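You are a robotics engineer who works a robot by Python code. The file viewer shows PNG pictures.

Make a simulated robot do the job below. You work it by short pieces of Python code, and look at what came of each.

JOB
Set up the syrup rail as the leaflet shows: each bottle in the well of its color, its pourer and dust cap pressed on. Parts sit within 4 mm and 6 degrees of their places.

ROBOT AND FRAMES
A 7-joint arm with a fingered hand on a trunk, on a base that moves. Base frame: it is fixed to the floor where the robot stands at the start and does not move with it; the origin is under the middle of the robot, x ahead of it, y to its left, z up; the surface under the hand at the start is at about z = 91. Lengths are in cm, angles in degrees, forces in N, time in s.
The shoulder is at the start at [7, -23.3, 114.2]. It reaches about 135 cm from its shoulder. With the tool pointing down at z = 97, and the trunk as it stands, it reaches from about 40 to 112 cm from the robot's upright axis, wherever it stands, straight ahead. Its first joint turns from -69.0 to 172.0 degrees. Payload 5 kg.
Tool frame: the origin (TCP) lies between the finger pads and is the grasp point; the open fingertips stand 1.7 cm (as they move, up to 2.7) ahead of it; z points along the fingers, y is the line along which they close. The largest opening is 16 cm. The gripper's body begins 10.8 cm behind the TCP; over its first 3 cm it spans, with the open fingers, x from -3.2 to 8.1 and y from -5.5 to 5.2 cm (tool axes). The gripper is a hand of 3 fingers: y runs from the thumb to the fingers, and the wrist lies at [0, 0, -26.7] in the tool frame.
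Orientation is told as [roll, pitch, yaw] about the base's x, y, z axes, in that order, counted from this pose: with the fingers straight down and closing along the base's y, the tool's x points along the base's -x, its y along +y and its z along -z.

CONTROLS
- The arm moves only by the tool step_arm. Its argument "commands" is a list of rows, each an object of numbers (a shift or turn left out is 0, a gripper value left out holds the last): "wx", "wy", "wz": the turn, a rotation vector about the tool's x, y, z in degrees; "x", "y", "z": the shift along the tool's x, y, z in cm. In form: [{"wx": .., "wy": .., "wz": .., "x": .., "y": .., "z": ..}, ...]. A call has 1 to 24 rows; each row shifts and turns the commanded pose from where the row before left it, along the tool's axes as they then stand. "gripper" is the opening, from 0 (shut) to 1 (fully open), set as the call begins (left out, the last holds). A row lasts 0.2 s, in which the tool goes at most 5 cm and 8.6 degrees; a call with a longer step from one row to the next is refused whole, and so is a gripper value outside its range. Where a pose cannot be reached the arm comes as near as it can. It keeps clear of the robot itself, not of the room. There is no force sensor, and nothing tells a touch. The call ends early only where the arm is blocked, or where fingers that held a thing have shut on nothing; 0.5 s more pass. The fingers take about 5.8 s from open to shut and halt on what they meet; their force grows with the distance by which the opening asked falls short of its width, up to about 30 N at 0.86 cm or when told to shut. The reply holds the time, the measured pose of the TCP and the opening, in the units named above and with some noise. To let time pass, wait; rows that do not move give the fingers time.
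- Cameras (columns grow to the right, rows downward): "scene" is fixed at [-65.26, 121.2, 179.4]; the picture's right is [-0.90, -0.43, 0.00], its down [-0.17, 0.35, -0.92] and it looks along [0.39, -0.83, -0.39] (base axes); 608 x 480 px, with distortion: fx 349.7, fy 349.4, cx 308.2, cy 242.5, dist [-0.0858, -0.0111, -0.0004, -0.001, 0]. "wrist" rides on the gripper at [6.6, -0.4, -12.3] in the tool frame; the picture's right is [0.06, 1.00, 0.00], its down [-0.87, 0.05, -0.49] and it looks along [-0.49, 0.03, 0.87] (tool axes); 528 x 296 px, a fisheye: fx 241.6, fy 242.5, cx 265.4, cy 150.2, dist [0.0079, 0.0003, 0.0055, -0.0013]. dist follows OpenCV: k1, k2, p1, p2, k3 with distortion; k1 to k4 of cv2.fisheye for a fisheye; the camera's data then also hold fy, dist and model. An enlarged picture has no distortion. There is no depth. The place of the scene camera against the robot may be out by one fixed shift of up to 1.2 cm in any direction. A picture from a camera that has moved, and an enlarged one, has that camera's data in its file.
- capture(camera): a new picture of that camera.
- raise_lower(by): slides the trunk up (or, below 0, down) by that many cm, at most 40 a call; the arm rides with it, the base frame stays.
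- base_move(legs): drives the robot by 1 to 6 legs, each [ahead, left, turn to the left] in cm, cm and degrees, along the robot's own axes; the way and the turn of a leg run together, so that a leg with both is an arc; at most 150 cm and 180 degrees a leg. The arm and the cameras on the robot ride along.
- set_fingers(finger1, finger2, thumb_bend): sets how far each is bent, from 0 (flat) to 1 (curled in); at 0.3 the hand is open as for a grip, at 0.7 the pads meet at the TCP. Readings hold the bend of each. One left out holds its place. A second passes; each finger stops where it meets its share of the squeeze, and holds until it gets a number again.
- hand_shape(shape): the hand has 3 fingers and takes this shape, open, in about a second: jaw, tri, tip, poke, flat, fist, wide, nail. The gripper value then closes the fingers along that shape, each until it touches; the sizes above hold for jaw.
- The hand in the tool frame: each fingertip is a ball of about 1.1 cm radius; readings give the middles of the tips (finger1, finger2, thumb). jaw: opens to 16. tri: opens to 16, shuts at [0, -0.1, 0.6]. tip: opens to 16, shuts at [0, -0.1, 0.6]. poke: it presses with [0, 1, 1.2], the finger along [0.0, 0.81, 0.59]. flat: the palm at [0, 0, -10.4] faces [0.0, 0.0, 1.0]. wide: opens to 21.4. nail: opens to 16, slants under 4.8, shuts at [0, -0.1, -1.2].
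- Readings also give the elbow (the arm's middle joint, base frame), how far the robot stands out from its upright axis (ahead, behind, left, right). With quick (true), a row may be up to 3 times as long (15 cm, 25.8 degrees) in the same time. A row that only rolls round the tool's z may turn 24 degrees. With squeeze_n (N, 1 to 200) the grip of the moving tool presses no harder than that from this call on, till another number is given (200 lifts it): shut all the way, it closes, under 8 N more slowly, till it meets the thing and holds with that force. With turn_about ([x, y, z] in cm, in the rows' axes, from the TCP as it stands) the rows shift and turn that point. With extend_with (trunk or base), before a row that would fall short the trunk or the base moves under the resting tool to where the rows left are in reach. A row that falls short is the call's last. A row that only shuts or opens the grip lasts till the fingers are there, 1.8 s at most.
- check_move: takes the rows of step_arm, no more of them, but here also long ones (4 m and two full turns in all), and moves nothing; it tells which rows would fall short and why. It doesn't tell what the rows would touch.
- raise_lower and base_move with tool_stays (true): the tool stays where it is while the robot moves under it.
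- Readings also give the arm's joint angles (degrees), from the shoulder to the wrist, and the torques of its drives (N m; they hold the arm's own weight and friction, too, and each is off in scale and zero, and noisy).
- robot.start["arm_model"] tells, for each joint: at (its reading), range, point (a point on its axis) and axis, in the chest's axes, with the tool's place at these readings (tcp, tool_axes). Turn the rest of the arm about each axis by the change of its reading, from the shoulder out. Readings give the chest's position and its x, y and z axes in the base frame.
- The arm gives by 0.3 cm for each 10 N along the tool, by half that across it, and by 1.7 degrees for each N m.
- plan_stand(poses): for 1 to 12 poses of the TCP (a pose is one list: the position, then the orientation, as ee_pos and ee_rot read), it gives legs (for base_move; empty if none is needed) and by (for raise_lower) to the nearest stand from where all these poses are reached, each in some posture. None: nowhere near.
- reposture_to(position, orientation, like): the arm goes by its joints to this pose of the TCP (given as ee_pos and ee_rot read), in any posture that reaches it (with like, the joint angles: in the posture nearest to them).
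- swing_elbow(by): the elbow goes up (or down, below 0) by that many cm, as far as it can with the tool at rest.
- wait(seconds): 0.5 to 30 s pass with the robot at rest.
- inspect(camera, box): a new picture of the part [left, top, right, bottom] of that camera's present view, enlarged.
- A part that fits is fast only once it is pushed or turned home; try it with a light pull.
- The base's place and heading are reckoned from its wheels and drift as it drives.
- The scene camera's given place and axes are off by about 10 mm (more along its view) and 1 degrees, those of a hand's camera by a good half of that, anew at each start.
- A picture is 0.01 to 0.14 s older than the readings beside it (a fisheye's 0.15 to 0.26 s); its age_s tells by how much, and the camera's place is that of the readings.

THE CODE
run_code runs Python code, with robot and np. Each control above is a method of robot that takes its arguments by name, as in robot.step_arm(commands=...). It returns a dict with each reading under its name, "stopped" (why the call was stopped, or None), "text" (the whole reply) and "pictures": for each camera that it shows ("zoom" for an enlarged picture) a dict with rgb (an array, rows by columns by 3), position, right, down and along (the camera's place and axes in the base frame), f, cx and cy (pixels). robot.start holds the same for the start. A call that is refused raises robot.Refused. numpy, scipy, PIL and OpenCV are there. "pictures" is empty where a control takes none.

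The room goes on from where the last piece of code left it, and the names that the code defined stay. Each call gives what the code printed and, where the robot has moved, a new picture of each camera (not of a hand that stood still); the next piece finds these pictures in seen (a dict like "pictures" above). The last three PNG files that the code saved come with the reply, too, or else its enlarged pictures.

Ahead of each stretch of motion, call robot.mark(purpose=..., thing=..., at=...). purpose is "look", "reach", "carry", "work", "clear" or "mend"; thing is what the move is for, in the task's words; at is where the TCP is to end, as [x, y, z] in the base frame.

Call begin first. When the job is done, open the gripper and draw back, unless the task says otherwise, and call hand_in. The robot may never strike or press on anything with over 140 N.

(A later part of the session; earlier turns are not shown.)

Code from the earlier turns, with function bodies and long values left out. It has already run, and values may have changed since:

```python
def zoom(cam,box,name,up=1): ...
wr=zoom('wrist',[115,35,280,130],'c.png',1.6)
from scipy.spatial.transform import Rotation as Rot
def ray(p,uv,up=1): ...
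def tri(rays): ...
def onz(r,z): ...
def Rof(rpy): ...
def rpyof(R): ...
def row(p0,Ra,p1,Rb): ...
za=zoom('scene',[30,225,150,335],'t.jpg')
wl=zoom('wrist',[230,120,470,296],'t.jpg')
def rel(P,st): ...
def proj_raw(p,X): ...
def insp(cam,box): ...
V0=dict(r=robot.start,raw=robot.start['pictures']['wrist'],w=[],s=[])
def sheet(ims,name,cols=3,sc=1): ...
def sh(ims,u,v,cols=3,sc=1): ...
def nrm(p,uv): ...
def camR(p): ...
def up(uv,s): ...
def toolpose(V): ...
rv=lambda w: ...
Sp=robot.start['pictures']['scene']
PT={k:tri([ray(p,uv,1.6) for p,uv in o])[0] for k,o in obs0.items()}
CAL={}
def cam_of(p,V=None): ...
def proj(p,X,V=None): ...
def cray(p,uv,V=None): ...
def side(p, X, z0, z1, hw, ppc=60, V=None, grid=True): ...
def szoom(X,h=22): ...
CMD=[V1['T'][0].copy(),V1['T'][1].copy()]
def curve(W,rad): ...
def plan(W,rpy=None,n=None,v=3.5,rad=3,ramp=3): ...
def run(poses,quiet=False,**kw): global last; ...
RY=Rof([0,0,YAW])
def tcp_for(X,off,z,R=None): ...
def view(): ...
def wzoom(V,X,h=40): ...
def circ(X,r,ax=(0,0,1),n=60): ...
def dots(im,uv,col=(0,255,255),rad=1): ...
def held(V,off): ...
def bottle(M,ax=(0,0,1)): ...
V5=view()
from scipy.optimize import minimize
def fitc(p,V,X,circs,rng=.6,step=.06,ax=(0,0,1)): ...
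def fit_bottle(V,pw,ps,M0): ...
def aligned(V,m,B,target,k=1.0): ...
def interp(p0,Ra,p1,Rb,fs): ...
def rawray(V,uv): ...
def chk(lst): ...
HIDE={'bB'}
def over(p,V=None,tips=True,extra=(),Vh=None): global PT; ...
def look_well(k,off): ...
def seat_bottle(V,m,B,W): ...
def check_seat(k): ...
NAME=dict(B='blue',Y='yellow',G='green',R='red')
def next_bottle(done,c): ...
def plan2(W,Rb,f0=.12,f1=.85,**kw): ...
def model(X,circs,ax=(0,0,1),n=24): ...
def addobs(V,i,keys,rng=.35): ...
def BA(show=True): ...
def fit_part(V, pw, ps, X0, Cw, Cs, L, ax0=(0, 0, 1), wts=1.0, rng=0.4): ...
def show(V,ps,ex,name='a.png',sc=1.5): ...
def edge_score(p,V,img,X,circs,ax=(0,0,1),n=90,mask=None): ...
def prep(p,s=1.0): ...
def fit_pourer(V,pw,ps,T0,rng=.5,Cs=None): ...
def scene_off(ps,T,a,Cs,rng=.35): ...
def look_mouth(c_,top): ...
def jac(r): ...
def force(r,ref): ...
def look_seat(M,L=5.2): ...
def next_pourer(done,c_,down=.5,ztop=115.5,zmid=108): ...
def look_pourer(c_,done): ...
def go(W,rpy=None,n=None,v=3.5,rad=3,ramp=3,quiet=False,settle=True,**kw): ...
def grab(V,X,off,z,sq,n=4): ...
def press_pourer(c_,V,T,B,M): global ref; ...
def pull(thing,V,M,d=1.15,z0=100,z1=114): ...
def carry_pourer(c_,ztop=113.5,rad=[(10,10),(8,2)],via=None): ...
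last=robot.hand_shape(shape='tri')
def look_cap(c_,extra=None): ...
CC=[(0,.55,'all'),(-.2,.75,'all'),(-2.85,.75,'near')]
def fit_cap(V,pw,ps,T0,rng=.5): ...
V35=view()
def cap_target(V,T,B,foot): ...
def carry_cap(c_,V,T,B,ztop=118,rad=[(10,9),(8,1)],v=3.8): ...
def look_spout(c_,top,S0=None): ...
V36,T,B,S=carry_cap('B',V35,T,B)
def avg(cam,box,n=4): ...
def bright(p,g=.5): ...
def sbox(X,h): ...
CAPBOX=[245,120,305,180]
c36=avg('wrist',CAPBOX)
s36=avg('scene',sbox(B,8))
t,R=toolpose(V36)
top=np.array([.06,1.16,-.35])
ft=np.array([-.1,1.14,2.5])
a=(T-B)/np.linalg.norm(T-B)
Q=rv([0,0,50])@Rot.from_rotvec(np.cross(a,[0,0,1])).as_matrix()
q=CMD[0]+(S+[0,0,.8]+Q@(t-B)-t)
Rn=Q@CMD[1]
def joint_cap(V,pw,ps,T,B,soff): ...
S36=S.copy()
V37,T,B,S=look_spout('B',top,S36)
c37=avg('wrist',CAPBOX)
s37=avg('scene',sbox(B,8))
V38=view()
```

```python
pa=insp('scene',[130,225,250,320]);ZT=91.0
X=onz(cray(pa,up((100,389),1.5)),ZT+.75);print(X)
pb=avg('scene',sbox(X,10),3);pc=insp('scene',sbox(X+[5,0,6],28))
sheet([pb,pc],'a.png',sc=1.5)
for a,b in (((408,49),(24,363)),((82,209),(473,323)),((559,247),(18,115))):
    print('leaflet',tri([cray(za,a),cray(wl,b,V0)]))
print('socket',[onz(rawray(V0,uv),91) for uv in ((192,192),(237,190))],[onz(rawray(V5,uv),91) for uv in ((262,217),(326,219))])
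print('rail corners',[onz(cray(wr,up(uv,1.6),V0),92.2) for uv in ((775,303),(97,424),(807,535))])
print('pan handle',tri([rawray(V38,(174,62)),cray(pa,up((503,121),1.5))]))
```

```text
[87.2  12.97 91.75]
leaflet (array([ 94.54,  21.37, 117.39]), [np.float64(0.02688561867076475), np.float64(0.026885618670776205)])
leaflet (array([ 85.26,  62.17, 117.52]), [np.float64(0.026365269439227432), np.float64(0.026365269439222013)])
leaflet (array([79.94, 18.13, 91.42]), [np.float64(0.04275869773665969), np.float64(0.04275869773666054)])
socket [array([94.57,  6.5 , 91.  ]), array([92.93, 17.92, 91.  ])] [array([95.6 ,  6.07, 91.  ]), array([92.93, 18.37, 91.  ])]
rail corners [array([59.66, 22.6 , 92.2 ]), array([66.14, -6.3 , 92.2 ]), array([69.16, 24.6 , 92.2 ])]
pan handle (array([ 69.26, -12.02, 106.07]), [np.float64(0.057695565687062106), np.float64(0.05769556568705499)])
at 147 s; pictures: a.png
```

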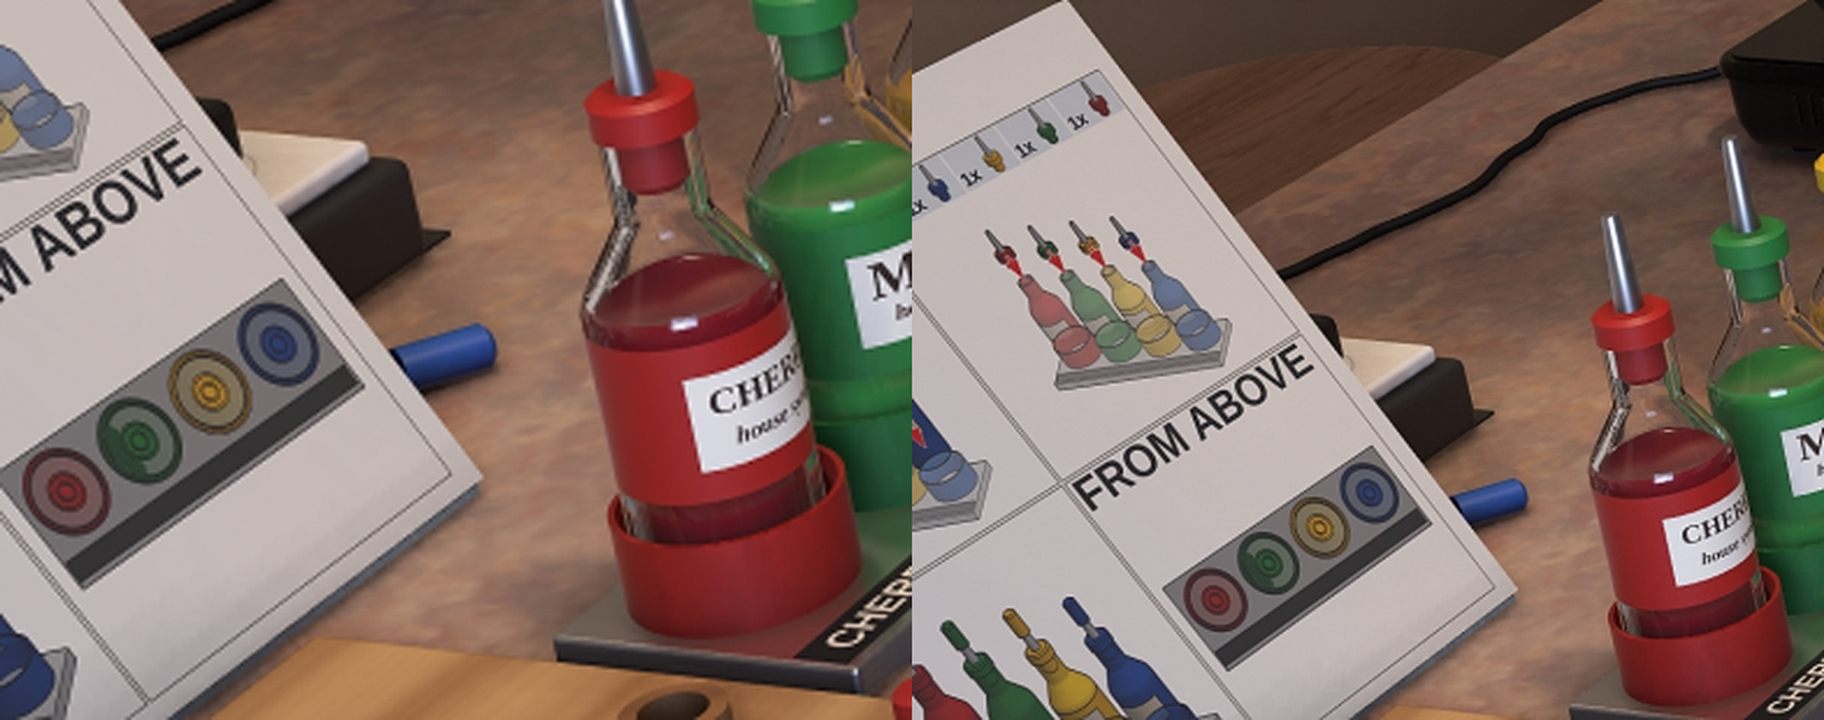

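```python
XB=X.copy();pb0=pb
PT['sB']=np.array([71.42,-1.5,112.34])
OFFC=(.74,0.0)
g=tcp_for(PT['cY'],OFFC,94.7,RY)+[.18,.03,0]
robot.mark(purpose='reach',thing='yellow dust cap',at=g.tolist())
go([CMD[0]+[-3,5,1.5],[*g[:2],113],[*g[:2],97.8]],RY,v=4.5,rad=[(4,5),(12,11)],gripper=0.18,squeeze_n=15)
V39,X,X2=look_cap('Y',XB)
```

```text
t 151.8 n 18 cmd [50.28 43.06 97.8 ] err [-0.07 -0.03  0.15] rot [-0.3, -0.1, 12.8] w 2.96  
   tips [[1.47, 2.54, 0.58], [-1.49, 2.5, 0.58], [-0.06, -2.6, 0.46]] 
   q [131.2, 5.7, -109.1, 115.9, -58.8, 30.4, 111.7] 
   tq [43.37, 9.95, 16.52, -11.7, -0.16, 0.71, 0.07] trunk [-53.2, 40.8]
vs model [ 0.06 -0.02  0.  ] free z [ 0.05 -0.02  0.03] tool [0.84 0.03 2.78] [0.85 0.02 2.75]
at 152 s; pictures: scene, wrist, a.png
```

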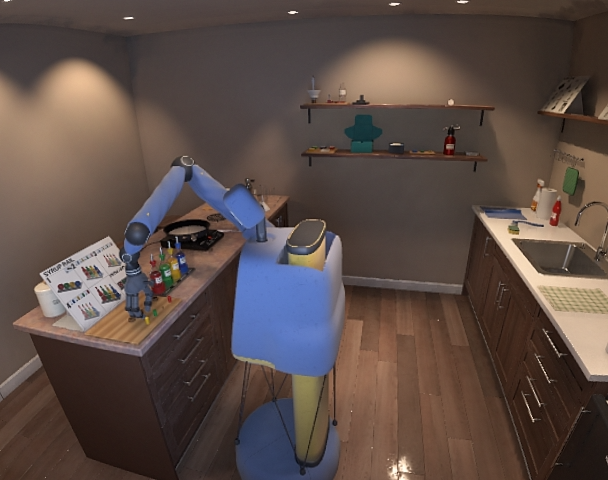

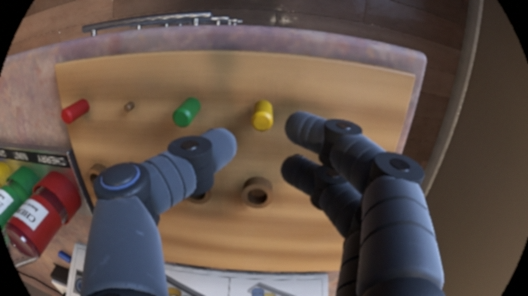

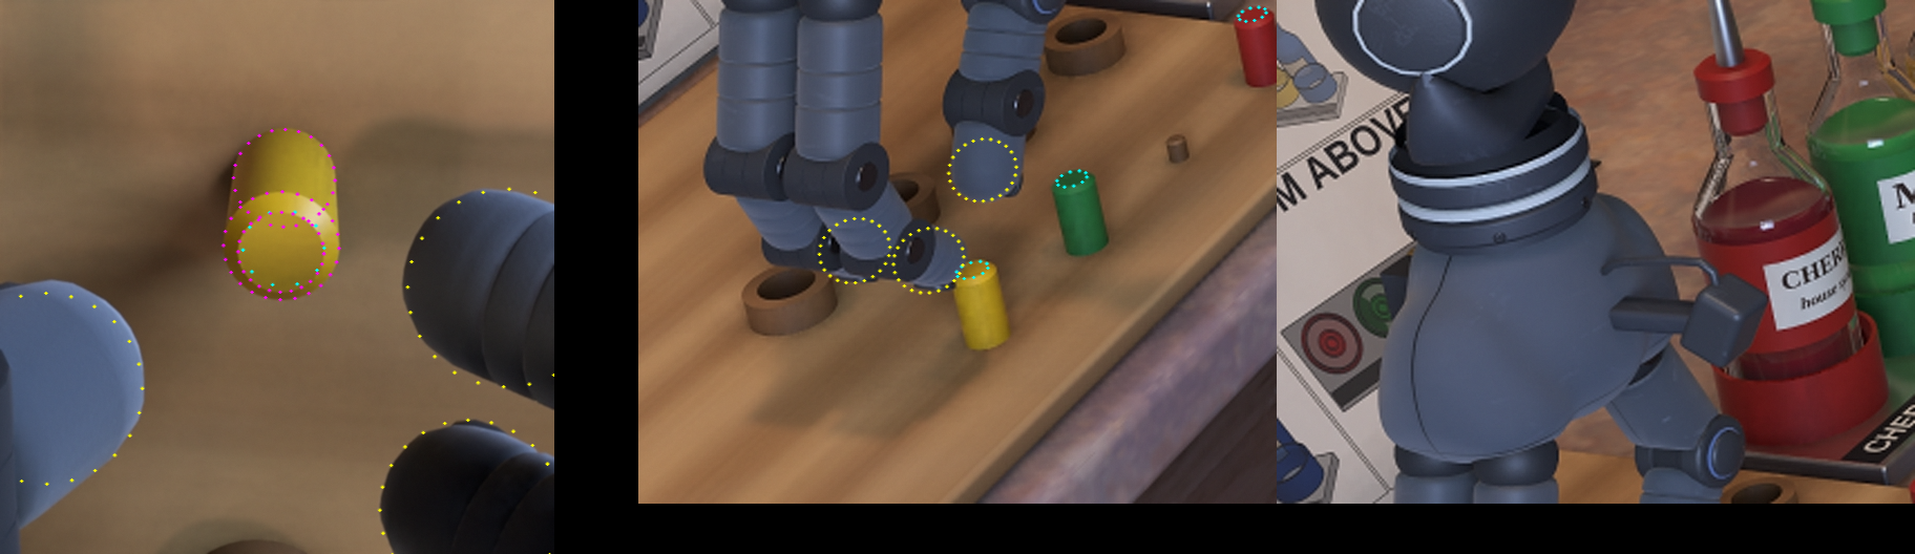

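```python
def grab_cap(V,X,off,z,gr,sq=20):
    t,R=toolpose(V)
    g=CMD[0]+tcp_for(X,off,z,R)-t;g[2]=z-.7*(t[2]-CMD[0][2])
    go([[*g[:2],CMD[0][2]-1.0],g],n=4,ramp=2,rad=.8,quiet=True,settle=False)
    r=run([(CMD[0],CMD[1])],gripper=gr,squeeze_n=sq);print(r['bend']);return r
def look_held(top):
    V=view();T0=held(V,top);V['w']=[wzoom(V,[T0,T0-[0,0,3]],32)];V['s']=[szoom(T0,12)]
    T,B=fit_cap(V,V['w'][0],V['s'][0],T0);show(V,V['w']+V['s'],model(T,CC,T-B));return V,T,B
grab_cap(V39,X,OFFC,94.7,.03)
V40,T,B=look_held([.75,0,-.36])
```

```text
t 153.1 n 4 cmd [50.18 43.06 94.67] err [-0.08 -0.12  0.16] rot [-0.1, -0.4, 12.9] w 2.96  
t 154.4 n 1 cmd [50.18 43.06 94.67] err [-0.08 -0.12  0.11] rot [-0.1, -0.4, 12.9] w 0.73  
   tips [[1.52, 1.61, 0.61], [-1.52, 0.45, 0.25], [-0.05, -1.16, 0.33]] 
   q [128.7, 5.2, -110.0, 116.9, -58.4, 26.8, 112.5] 
   tq [44.17, 8.65, 13.22, -11.0, 0.05, 0.69, -0.06] trunk [-53.2, 40.8]
[0.67, 0.73, 0.69]
top [49.24 43.31 95.09] foot [49.63 42.92 92.3 ] | tool top [ 0.79  0.52 -0.45] foot [0.51 0.06 2.35] tilt [-7.81  7.76]
scene sees it off by (right, up) [0.13 0.15]
at 154 s; pictures: scene, wrist, a.png
```

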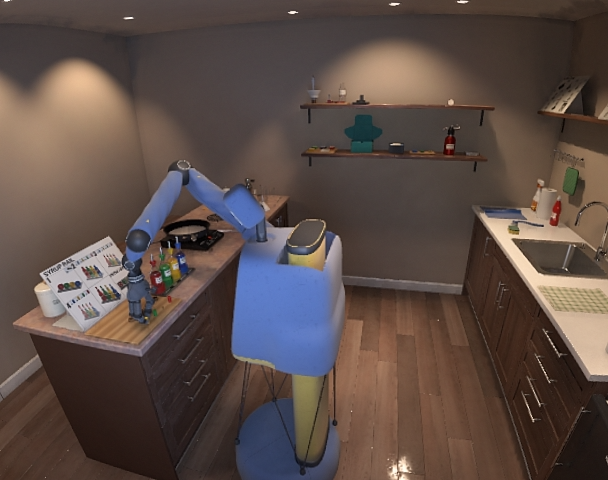

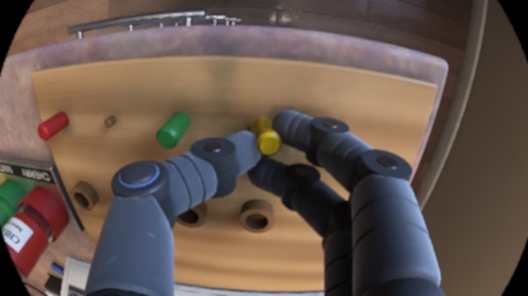

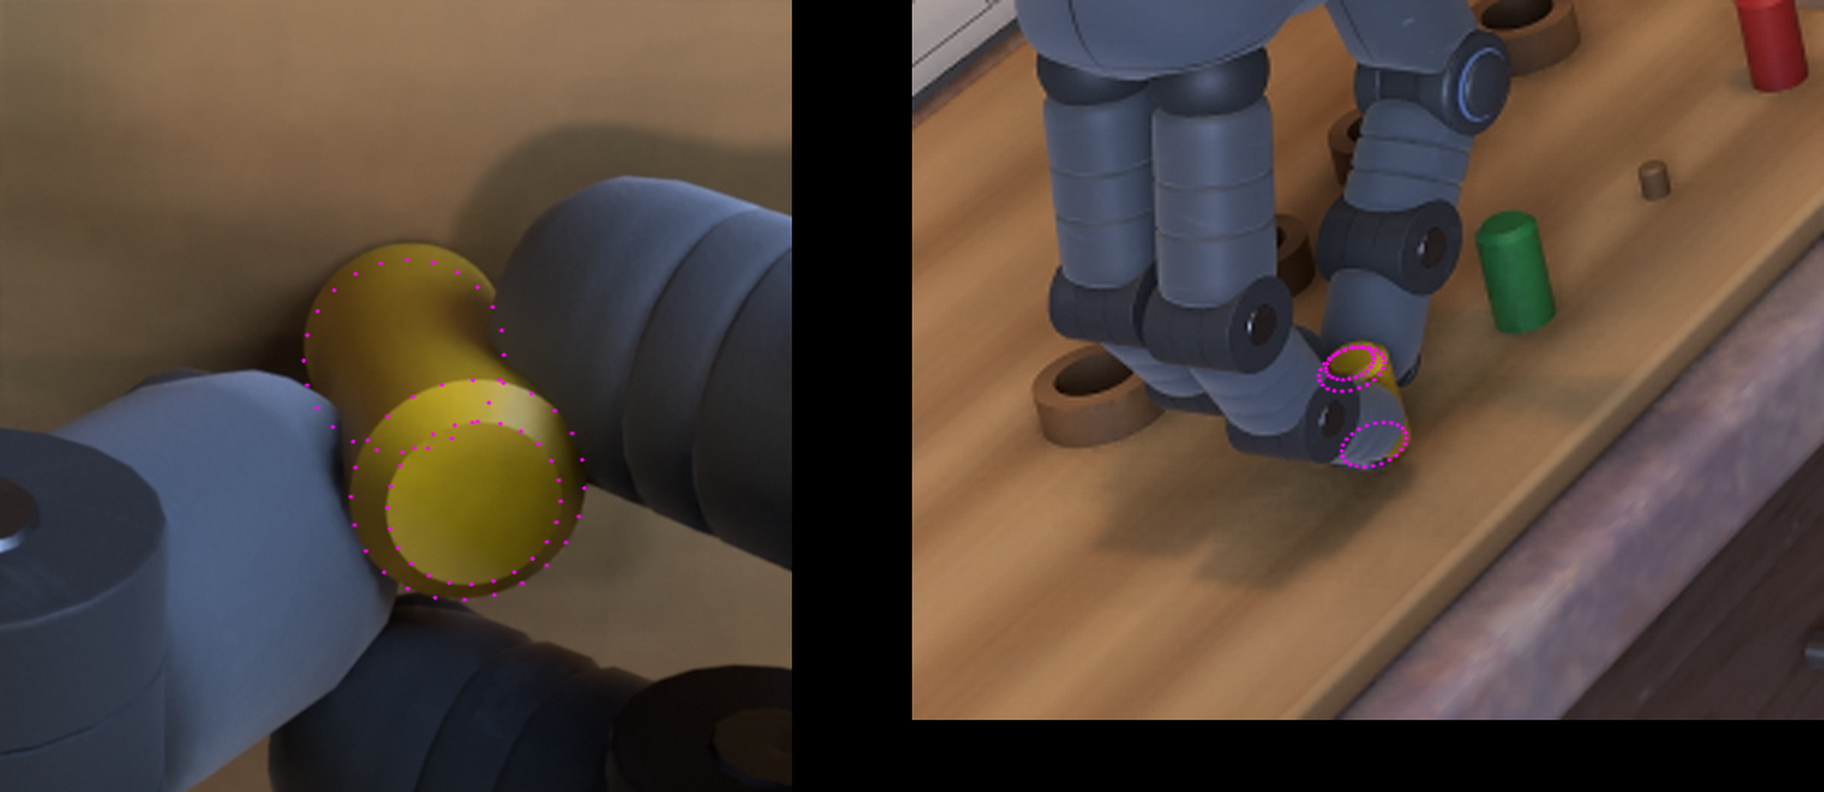

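```python
def fit_cap(V,pw,ps,T0,rng=.5):
    pw=bright(pw,.6)
    T=fitc(pw,V,T0,CC[:1],rng,.025);c,_=cam_of(pw,V);d=(T-c)/(T-c)[2]
    iw=prep(pw,1.5);G=np.arange(-.8,.81,.04);C3=CC+CC[2:]
    cand=sorted(((edge_score(pw,V,iw,T,C3,[a,b,2.85],50),a,b) for a in G for b in G),reverse=True)
    st=[]
    for s_,a,b in cand:
        if all(np.hypot(a-u,b-v)>.1 for u,v in st): st.append((a,b))
        if len(st)==4: break
    iw=prep(pw,1.3);f=lambda x:-edge_score(pw,V,iw,T+d*x[2]+[x[0],x[1],0],C3,[x[3],x[4],2.85]);best=None
    for a,b in st:
        x0=np.array([0,0,0,a,b]);s=minimize(f,x0,method='Nelder-Mead',options=dict(initial_simplex=np.r_[[x0],x0+np.diag([.015,.015,.1,.03,.03])],xatol=.002,fatol=.02))
        if best is None or s.fun<best.fun: best=s
    x=best.x;T=T+d*x[2]+[x[0],x[1],0];a=np.array([x[3],x[4],2.85]);a/=np.linalg.norm(a);B=T-a*2.85;t,R=V['T'] if 'T' in V else toolpose(V)
    print('top',T,'foot',B,'| tool top',R.T@(T-t),'foot',R.T@(B-t),'tilt',np.degrees(a[:2]))
    print('scene sees it off by (right, up)',scene_off(ps,T,a,CC))
    return T,B
T,B=fit_cap(V40,V40['w'][0],V40['s'][0],T)
robot.mark(purpose='carry',thing='yellow dust cap',at=[70.5,5.7,112.4])
r=go([CMD[0]+[0,0,1.6]],n=3,ramp=2)
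V41,T,B=look_held([.8,.5,-.45])
```

```text
top [49.19 43.29 95.2 ] foot [49.47 42.89 92.4 ] | tool top [ 0.84  0.51 -0.56] foot [0.68 0.07 2.25] tilt [-5.5   8.05]
scene sees it off by (right, up) [0.08 0.05]
t 155.7 n 4 cmd [50.18 43.06 96.27] err [-0.08 -0.01  0.06] rot [-0.1, -0.4, 12.9] w 0.62  
   tips [[1.53, 1.57, 0.5], [-1.5, 0.69, 0.39], [0.04, -1.27, 0.4]] 
   q [130.0, 5.4, -109.7, 116.6, -58.3, 28.3, 112.3] 
   tq [43.71, 8.76, 14.91, -11.65, -0.12, 0.72, 0.05] trunk [-53.2, 40.8]
top [49.28 43.03 96.7 ] foot [49.39 42.82 93.86] | tool top [ 0.8   0.24 -0.47] foot [0.75 0.02 2.37] tilt [-2.24  4.13]
scene sees it off by (right, up) [-0.02 -0.02]
at 156 s; pictures: scene, wrist, a.png
```

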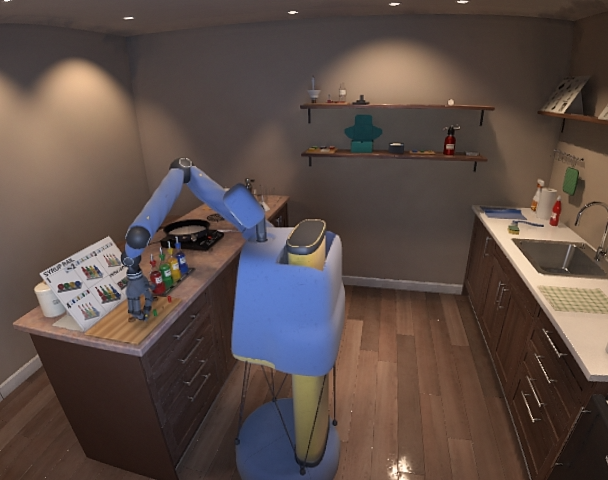

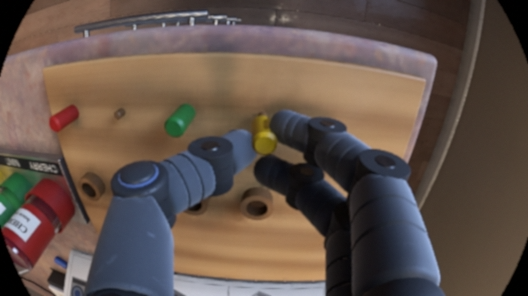

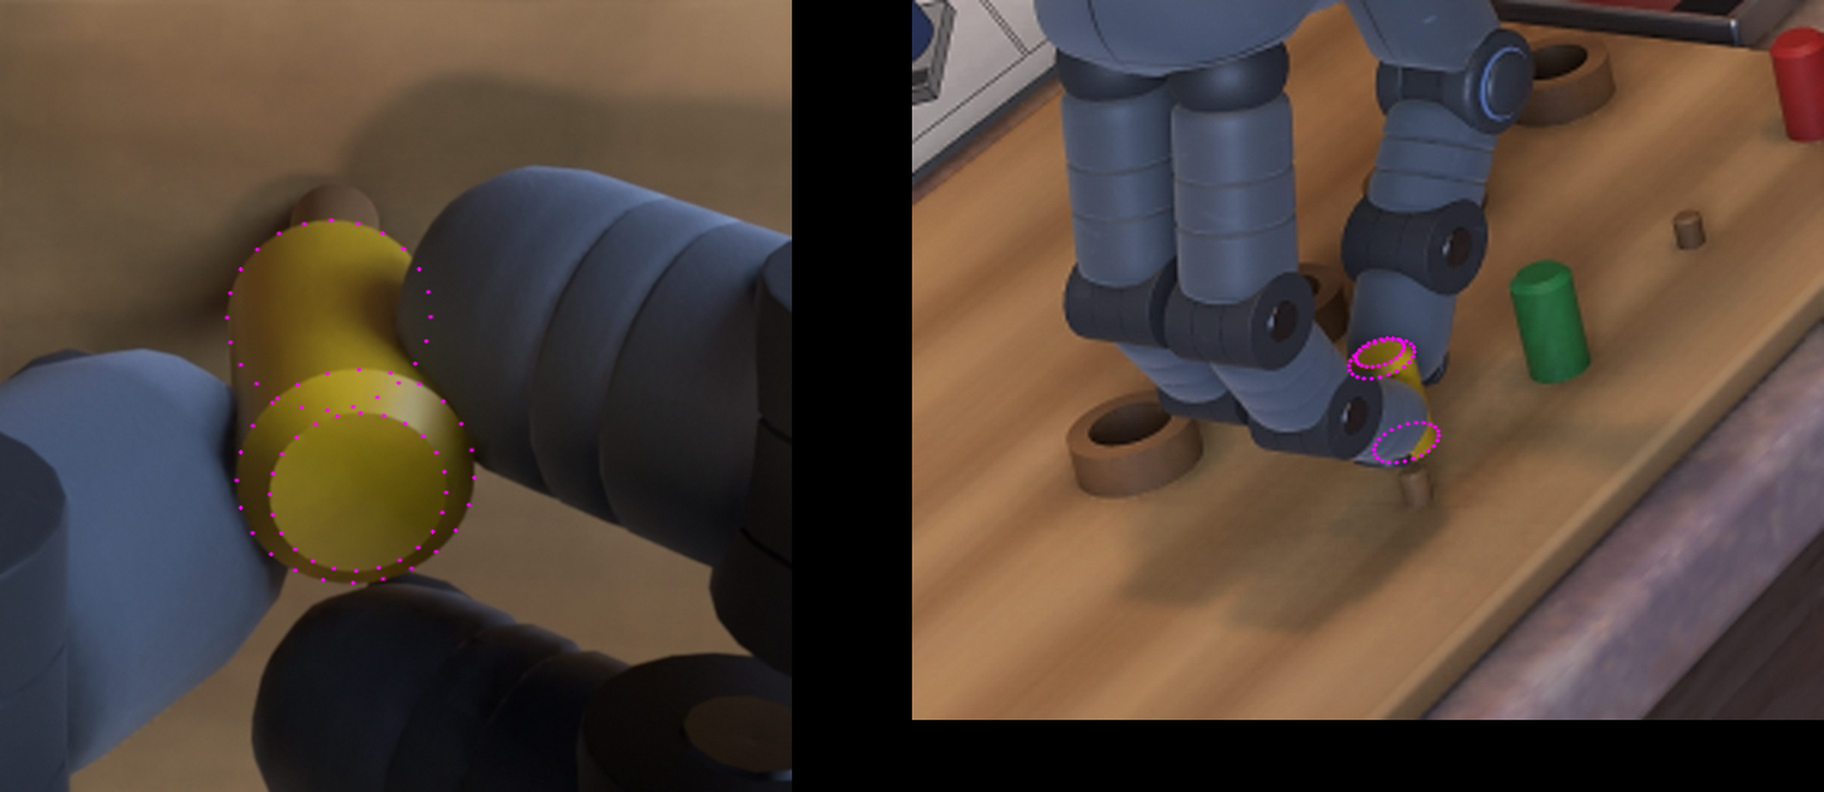

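```python
def carry_cap(c_,V,T,B,ztop=117.5,rad=[(10,9),(8,1)],v=3.8):
    HIDE.add('c'+c_);t,R=toolpose(V);top=R.T@(T-t)
    g,Q=cap_target(V,T,B,PT['s'+c_]+[0,0,1.9]);g+=[.2,0,-.15]
    robot.mark(purpose='carry',thing=NAME[c_]+' dust cap',at=(g-[0,0,4.2]).tolist())
    go([[*CMD[0][:2],ztop],[*g[:2],ztop],g],Q,v=v,rad=rad)
    return look_spout(c_,top)
V42,T,B,S=carry_cap('Y',V41,T,B,rad=[(13,13),(8,1)])
```

```text
t 160.0 n 20 cmd [ 70.82   5.75 116.44] err [-0.14  0.05  0.02] rot [4.5, 1.1, 13.1] w 0.55  
   tips [[1.53, 1.57, 0.5], [-1.48, 1.01, 0.62], [-0.01, -1.5, 0.48]] 
   q [150.9, 37.7, -130.7, 108.1, -75.1, 46.2, 60.2] 
   tq [37.22, -16.61, 14.04, -15.24, 0.1, 0.68, 0.17] trunk [-53.2, 40.8]
top [ 69.86   5.59 116.86] foot [ 69.72   5.74 114.01] | tool top [ 0.77  0.08 -0.43] foot [0.82 0.03 2.42] tilt [ 2.84 -3.01]
scene sees it off by (right, up) [ 0.15 -0.12]
spout [ 69.91   5.66 112.34] [ 0.1  -0.11  0.  ] scene off [ 0.1  -0.02] to go [ 0.19 -0.08 -1.67]
at 160 s; pictures: scene, wrist, a.png, b.png
```

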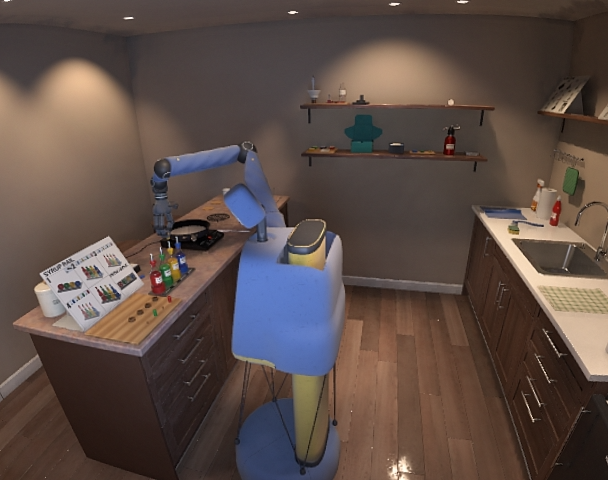

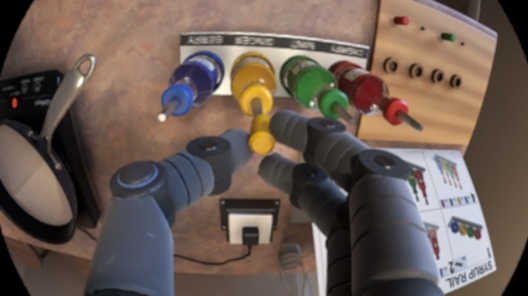

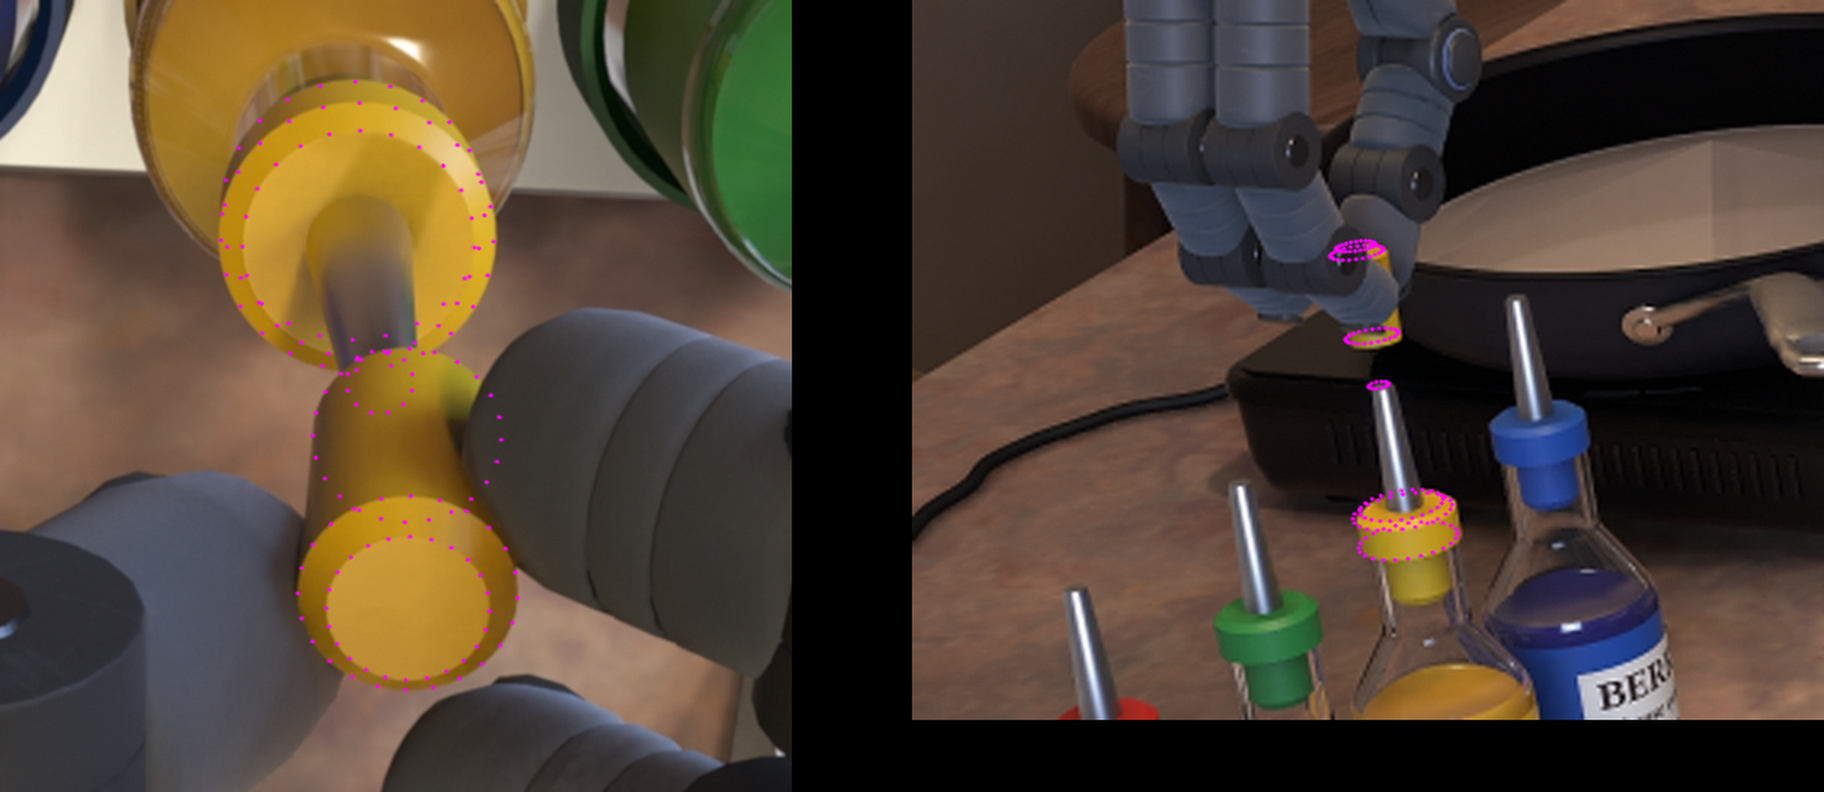

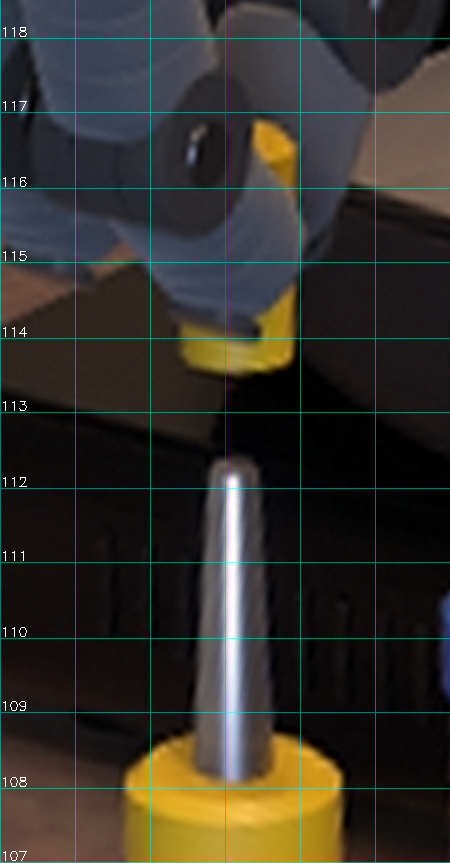

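```python
dz=np.array([0,0,-.1])
q,Q=aligned(V42,T+dz,B+dz,S+[0,0,.3]);ref=last
r=run(interp(CMD[0],CMD[1],q,Q,(.35,.75,1))+[(q-[0,0,d],Q) for d in (.25,.6,1.0,1.4,1.7,1.8)]);F=force(r,ref)
def look_on(top,S):
    V=view();T0=held(V,top);V['w']=[wzoom(V,[T0,S-[0,0,5.5]],26)];V['s']=[szoom(S-[0,0,3],14)]
    T,B=fit_cap(V,V['w'][0],V['s'][0],T0);print('top over tip',T-S)
    show(V,V['w']+V['s'],model(T,CC,T-B));sheet([side(V['s'][0],S,105,116,3,75)],'b.png');return V,T,B
V43,T,B=look_on([.77,.08,-.43],S)
```

```text
t 162.1 n 9 cmd [ 70.88   5.81 113.4 ] err [-0.31 -0.08  0.12] rot [1.0, -1.0, 13.2] w 0.58  
   tips [[1.54, 1.53, 0.66], [-1.48, 0.98, 0.45], [0.01, -1.36, 0.56]] 
   q [149.5, 37.4, -130.3, 111.3, -74.3, 40.8, 63.1] 
   tq [35.97, -15.09, 13.82, -14.07, 0.05, 0.67, 0.2] trunk [-53.2, 40.8]
   force on the tool [0.17 0.16 1.92]
top [ 69.92   5.62 113.79] foot [ 69.91   5.59 110.94] | tool top [ 0.76  0.12 -0.4 ] foot [0.83 0.04 2.45] tilt [0.24 0.63]
scene sees it off by (right, up) [ 0.1 -0.1]
top over tip [ 0.01 -0.04  1.45]
at 162 s; pictures: scene, wrist, a.png, b.png
```

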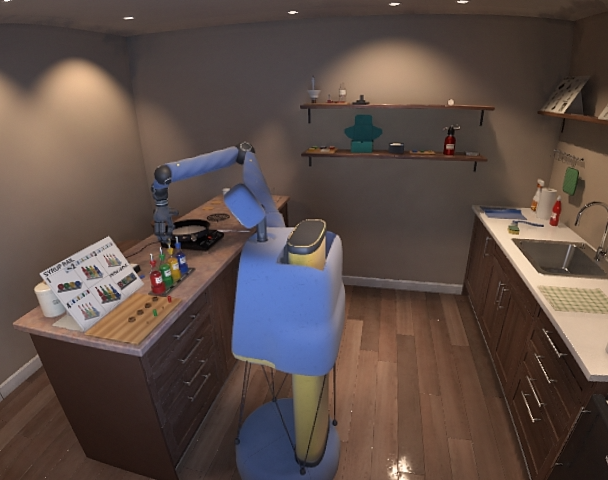

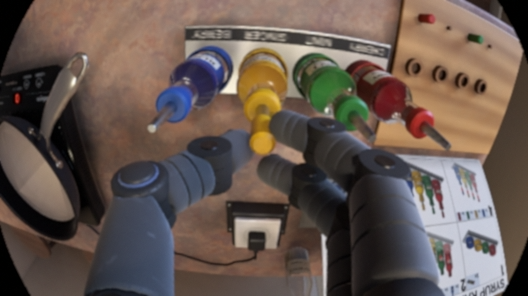

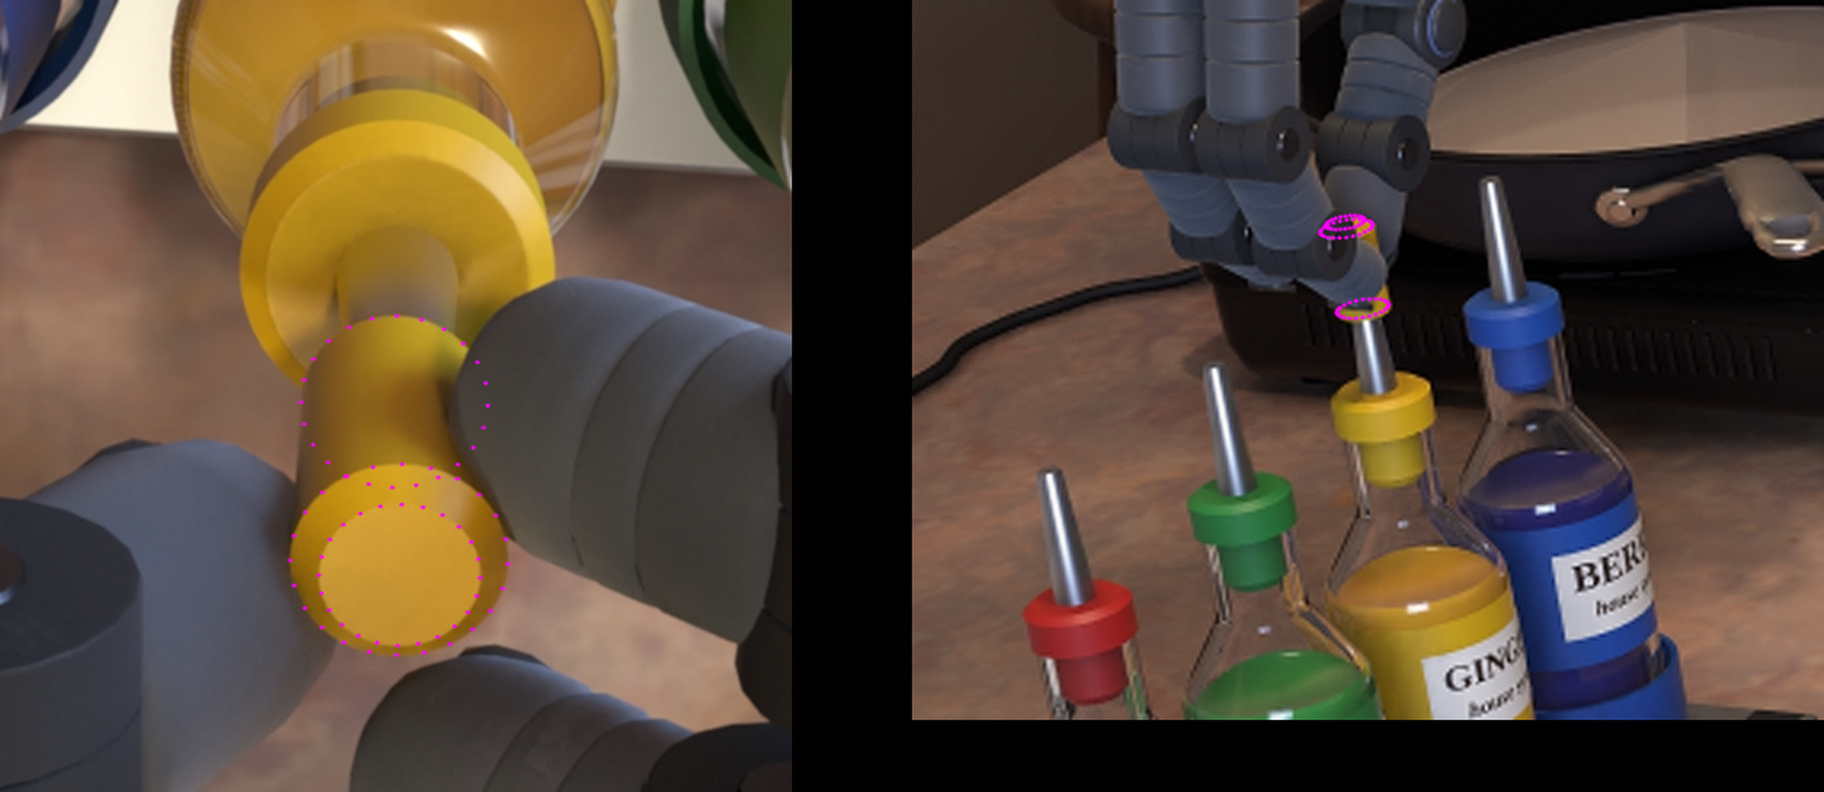

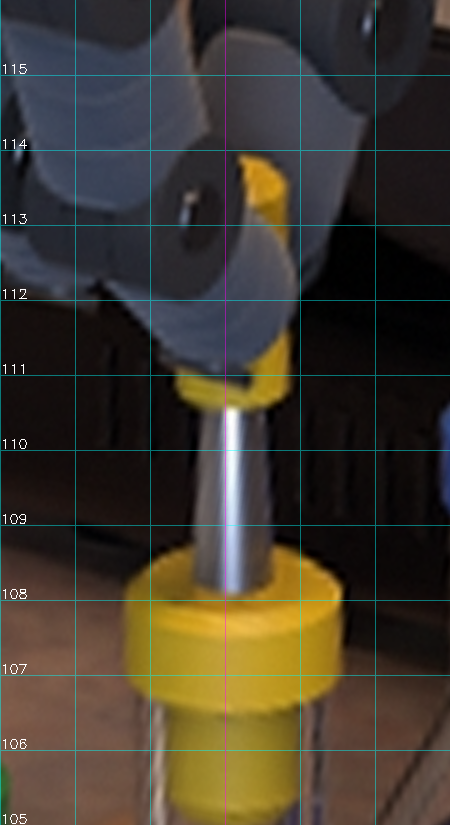

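```python
robot.mark(purpose='work',thing='yellow dust cap',at=(CMD[0]-[0,0,.8]).tolist())
q=CMD[0].copy();Q=CMD[1]
r=run([(q-[0,0,d],Q) for d in (.35,.7,1.0,1.2,1.2)]);F=force(r,ref)
V44,T,B=look_on([.77,.1,-.55],S)
```

```text
t 163.6 n 5 cmd [ 70.88   5.81 112.2 ] err [-0.33 -0.17  0.24] rot [1.0, -1.0, 13.2] w 0.63  
   tips [[1.46, 1.44, 0.63], [-1.49, 1.11, 0.72], [0.01, -1.41, 0.4]] 
   q [149.2, 37.6, -130.9, 112.1, -73.1, 40.1, 63.9] 
   tq [37.38, -14.0, 13.64, -13.15, -0.05, 0.62, 0.0] trunk [-53.2, 40.8]
   force on the tool [0.38 0.76 1.9 ]
top [ 69.82   5.56 113.62] foot [ 69.82   5.57 110.77] | tool top [ 0.8   0.11 -1.26] foot [0.85 0.07 1.59] tilt [ 0.03 -0.17]
scene sees it off by (right, up) [ 0.05 -0.05]
top over tip [-0.09 -0.1   1.28]
at 164 s; pictures: scene, wrist, a.png, b.png
```

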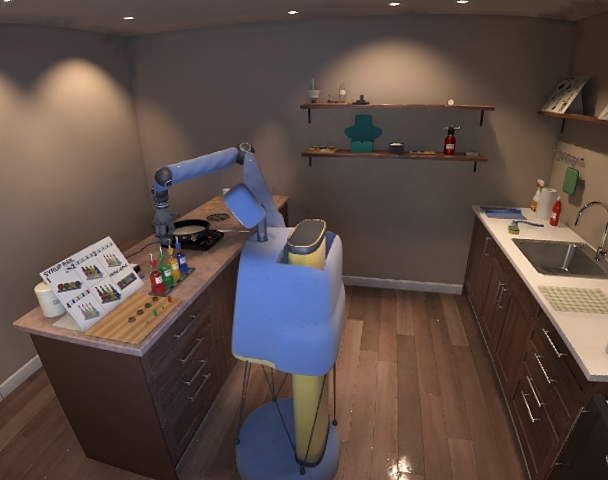

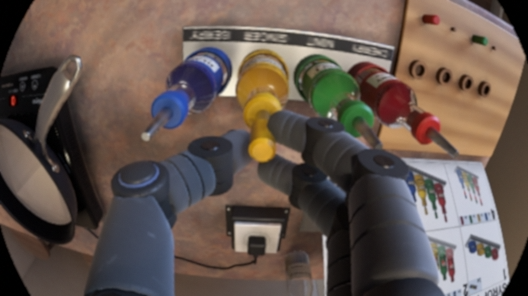

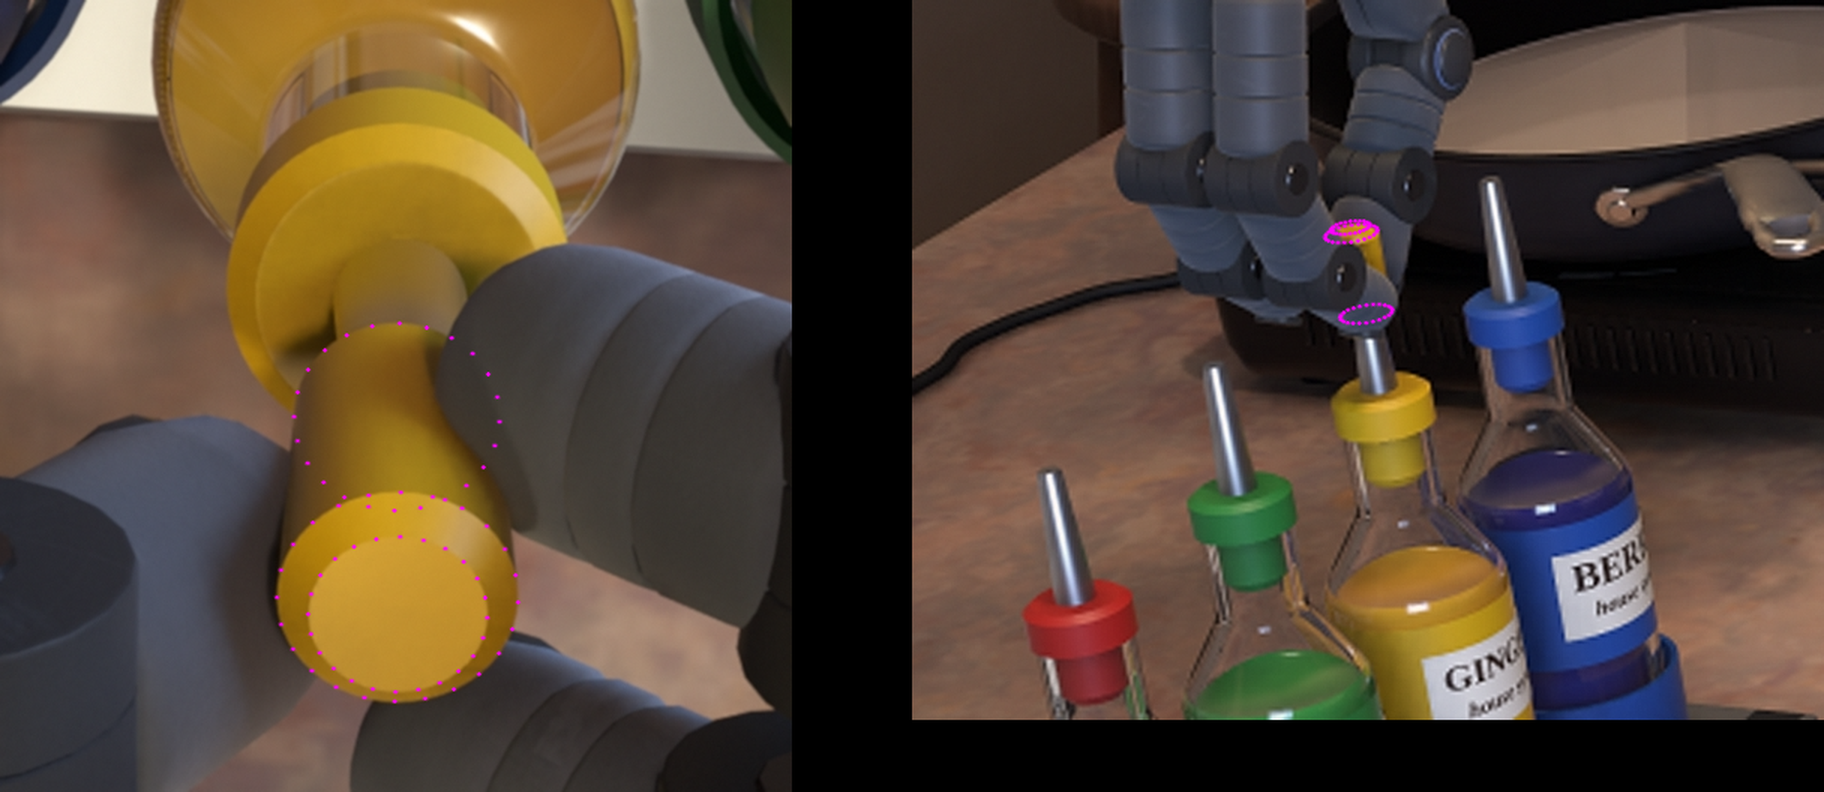

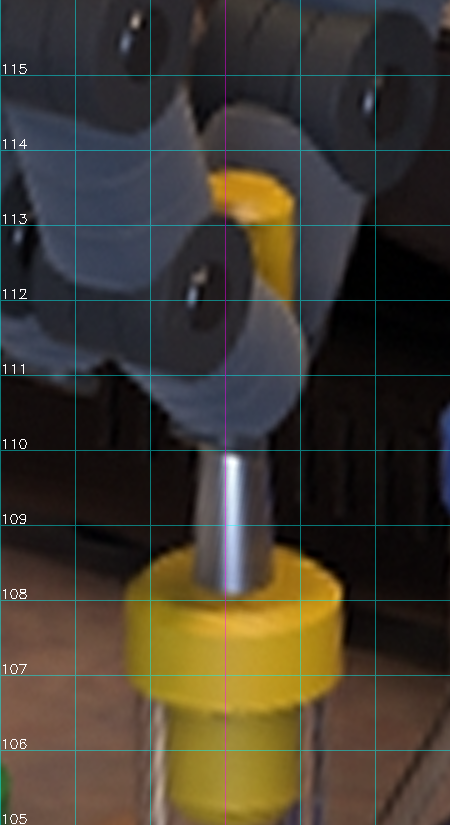

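```python
r=run([(CMD[0],CMD[1])],gripper=0,squeeze_n=22);print(r['bend']);F=force(r,ref)
V45,T,B=look_on([.8,.11,-1.26],S)
```

```text
t 164.2 n 1 cmd [ 70.88   5.81 112.2 ] err [-0.34 -0.21  0.26] rot [1.0, -1.0, 13.2] w 0.43  
   tips [[1.49, 1.52, 0.72], [-1.54, 0.1, 0.22], [-0.03, -1.05, 0.28]] 
   q [149.2, 37.6, -130.9, 112.1, -73.1, 40.1, 63.9] 
   tq [36.53, -14.32, 14.06, -13.05, 0.25, 0.58, 0.17] trunk [-53.2, 40.8]
[0.68, 0.74, 0.69]
   force on the tool [ 0.02 -0.36  2.63]
top [ 69.7    5.76 113.65] foot [ 69.85   5.6  110.81] | tool top [ 0.84  0.37 -1.27] foot [0.79 0.12 1.57] tilt [-2.87  3.28]
scene sees it off by (right, up) [ 0.05 -0.1 ]
top over tip [-0.2   0.1   1.31]
at 164 s; pictures: scene, wrist, a.png, b.png
```

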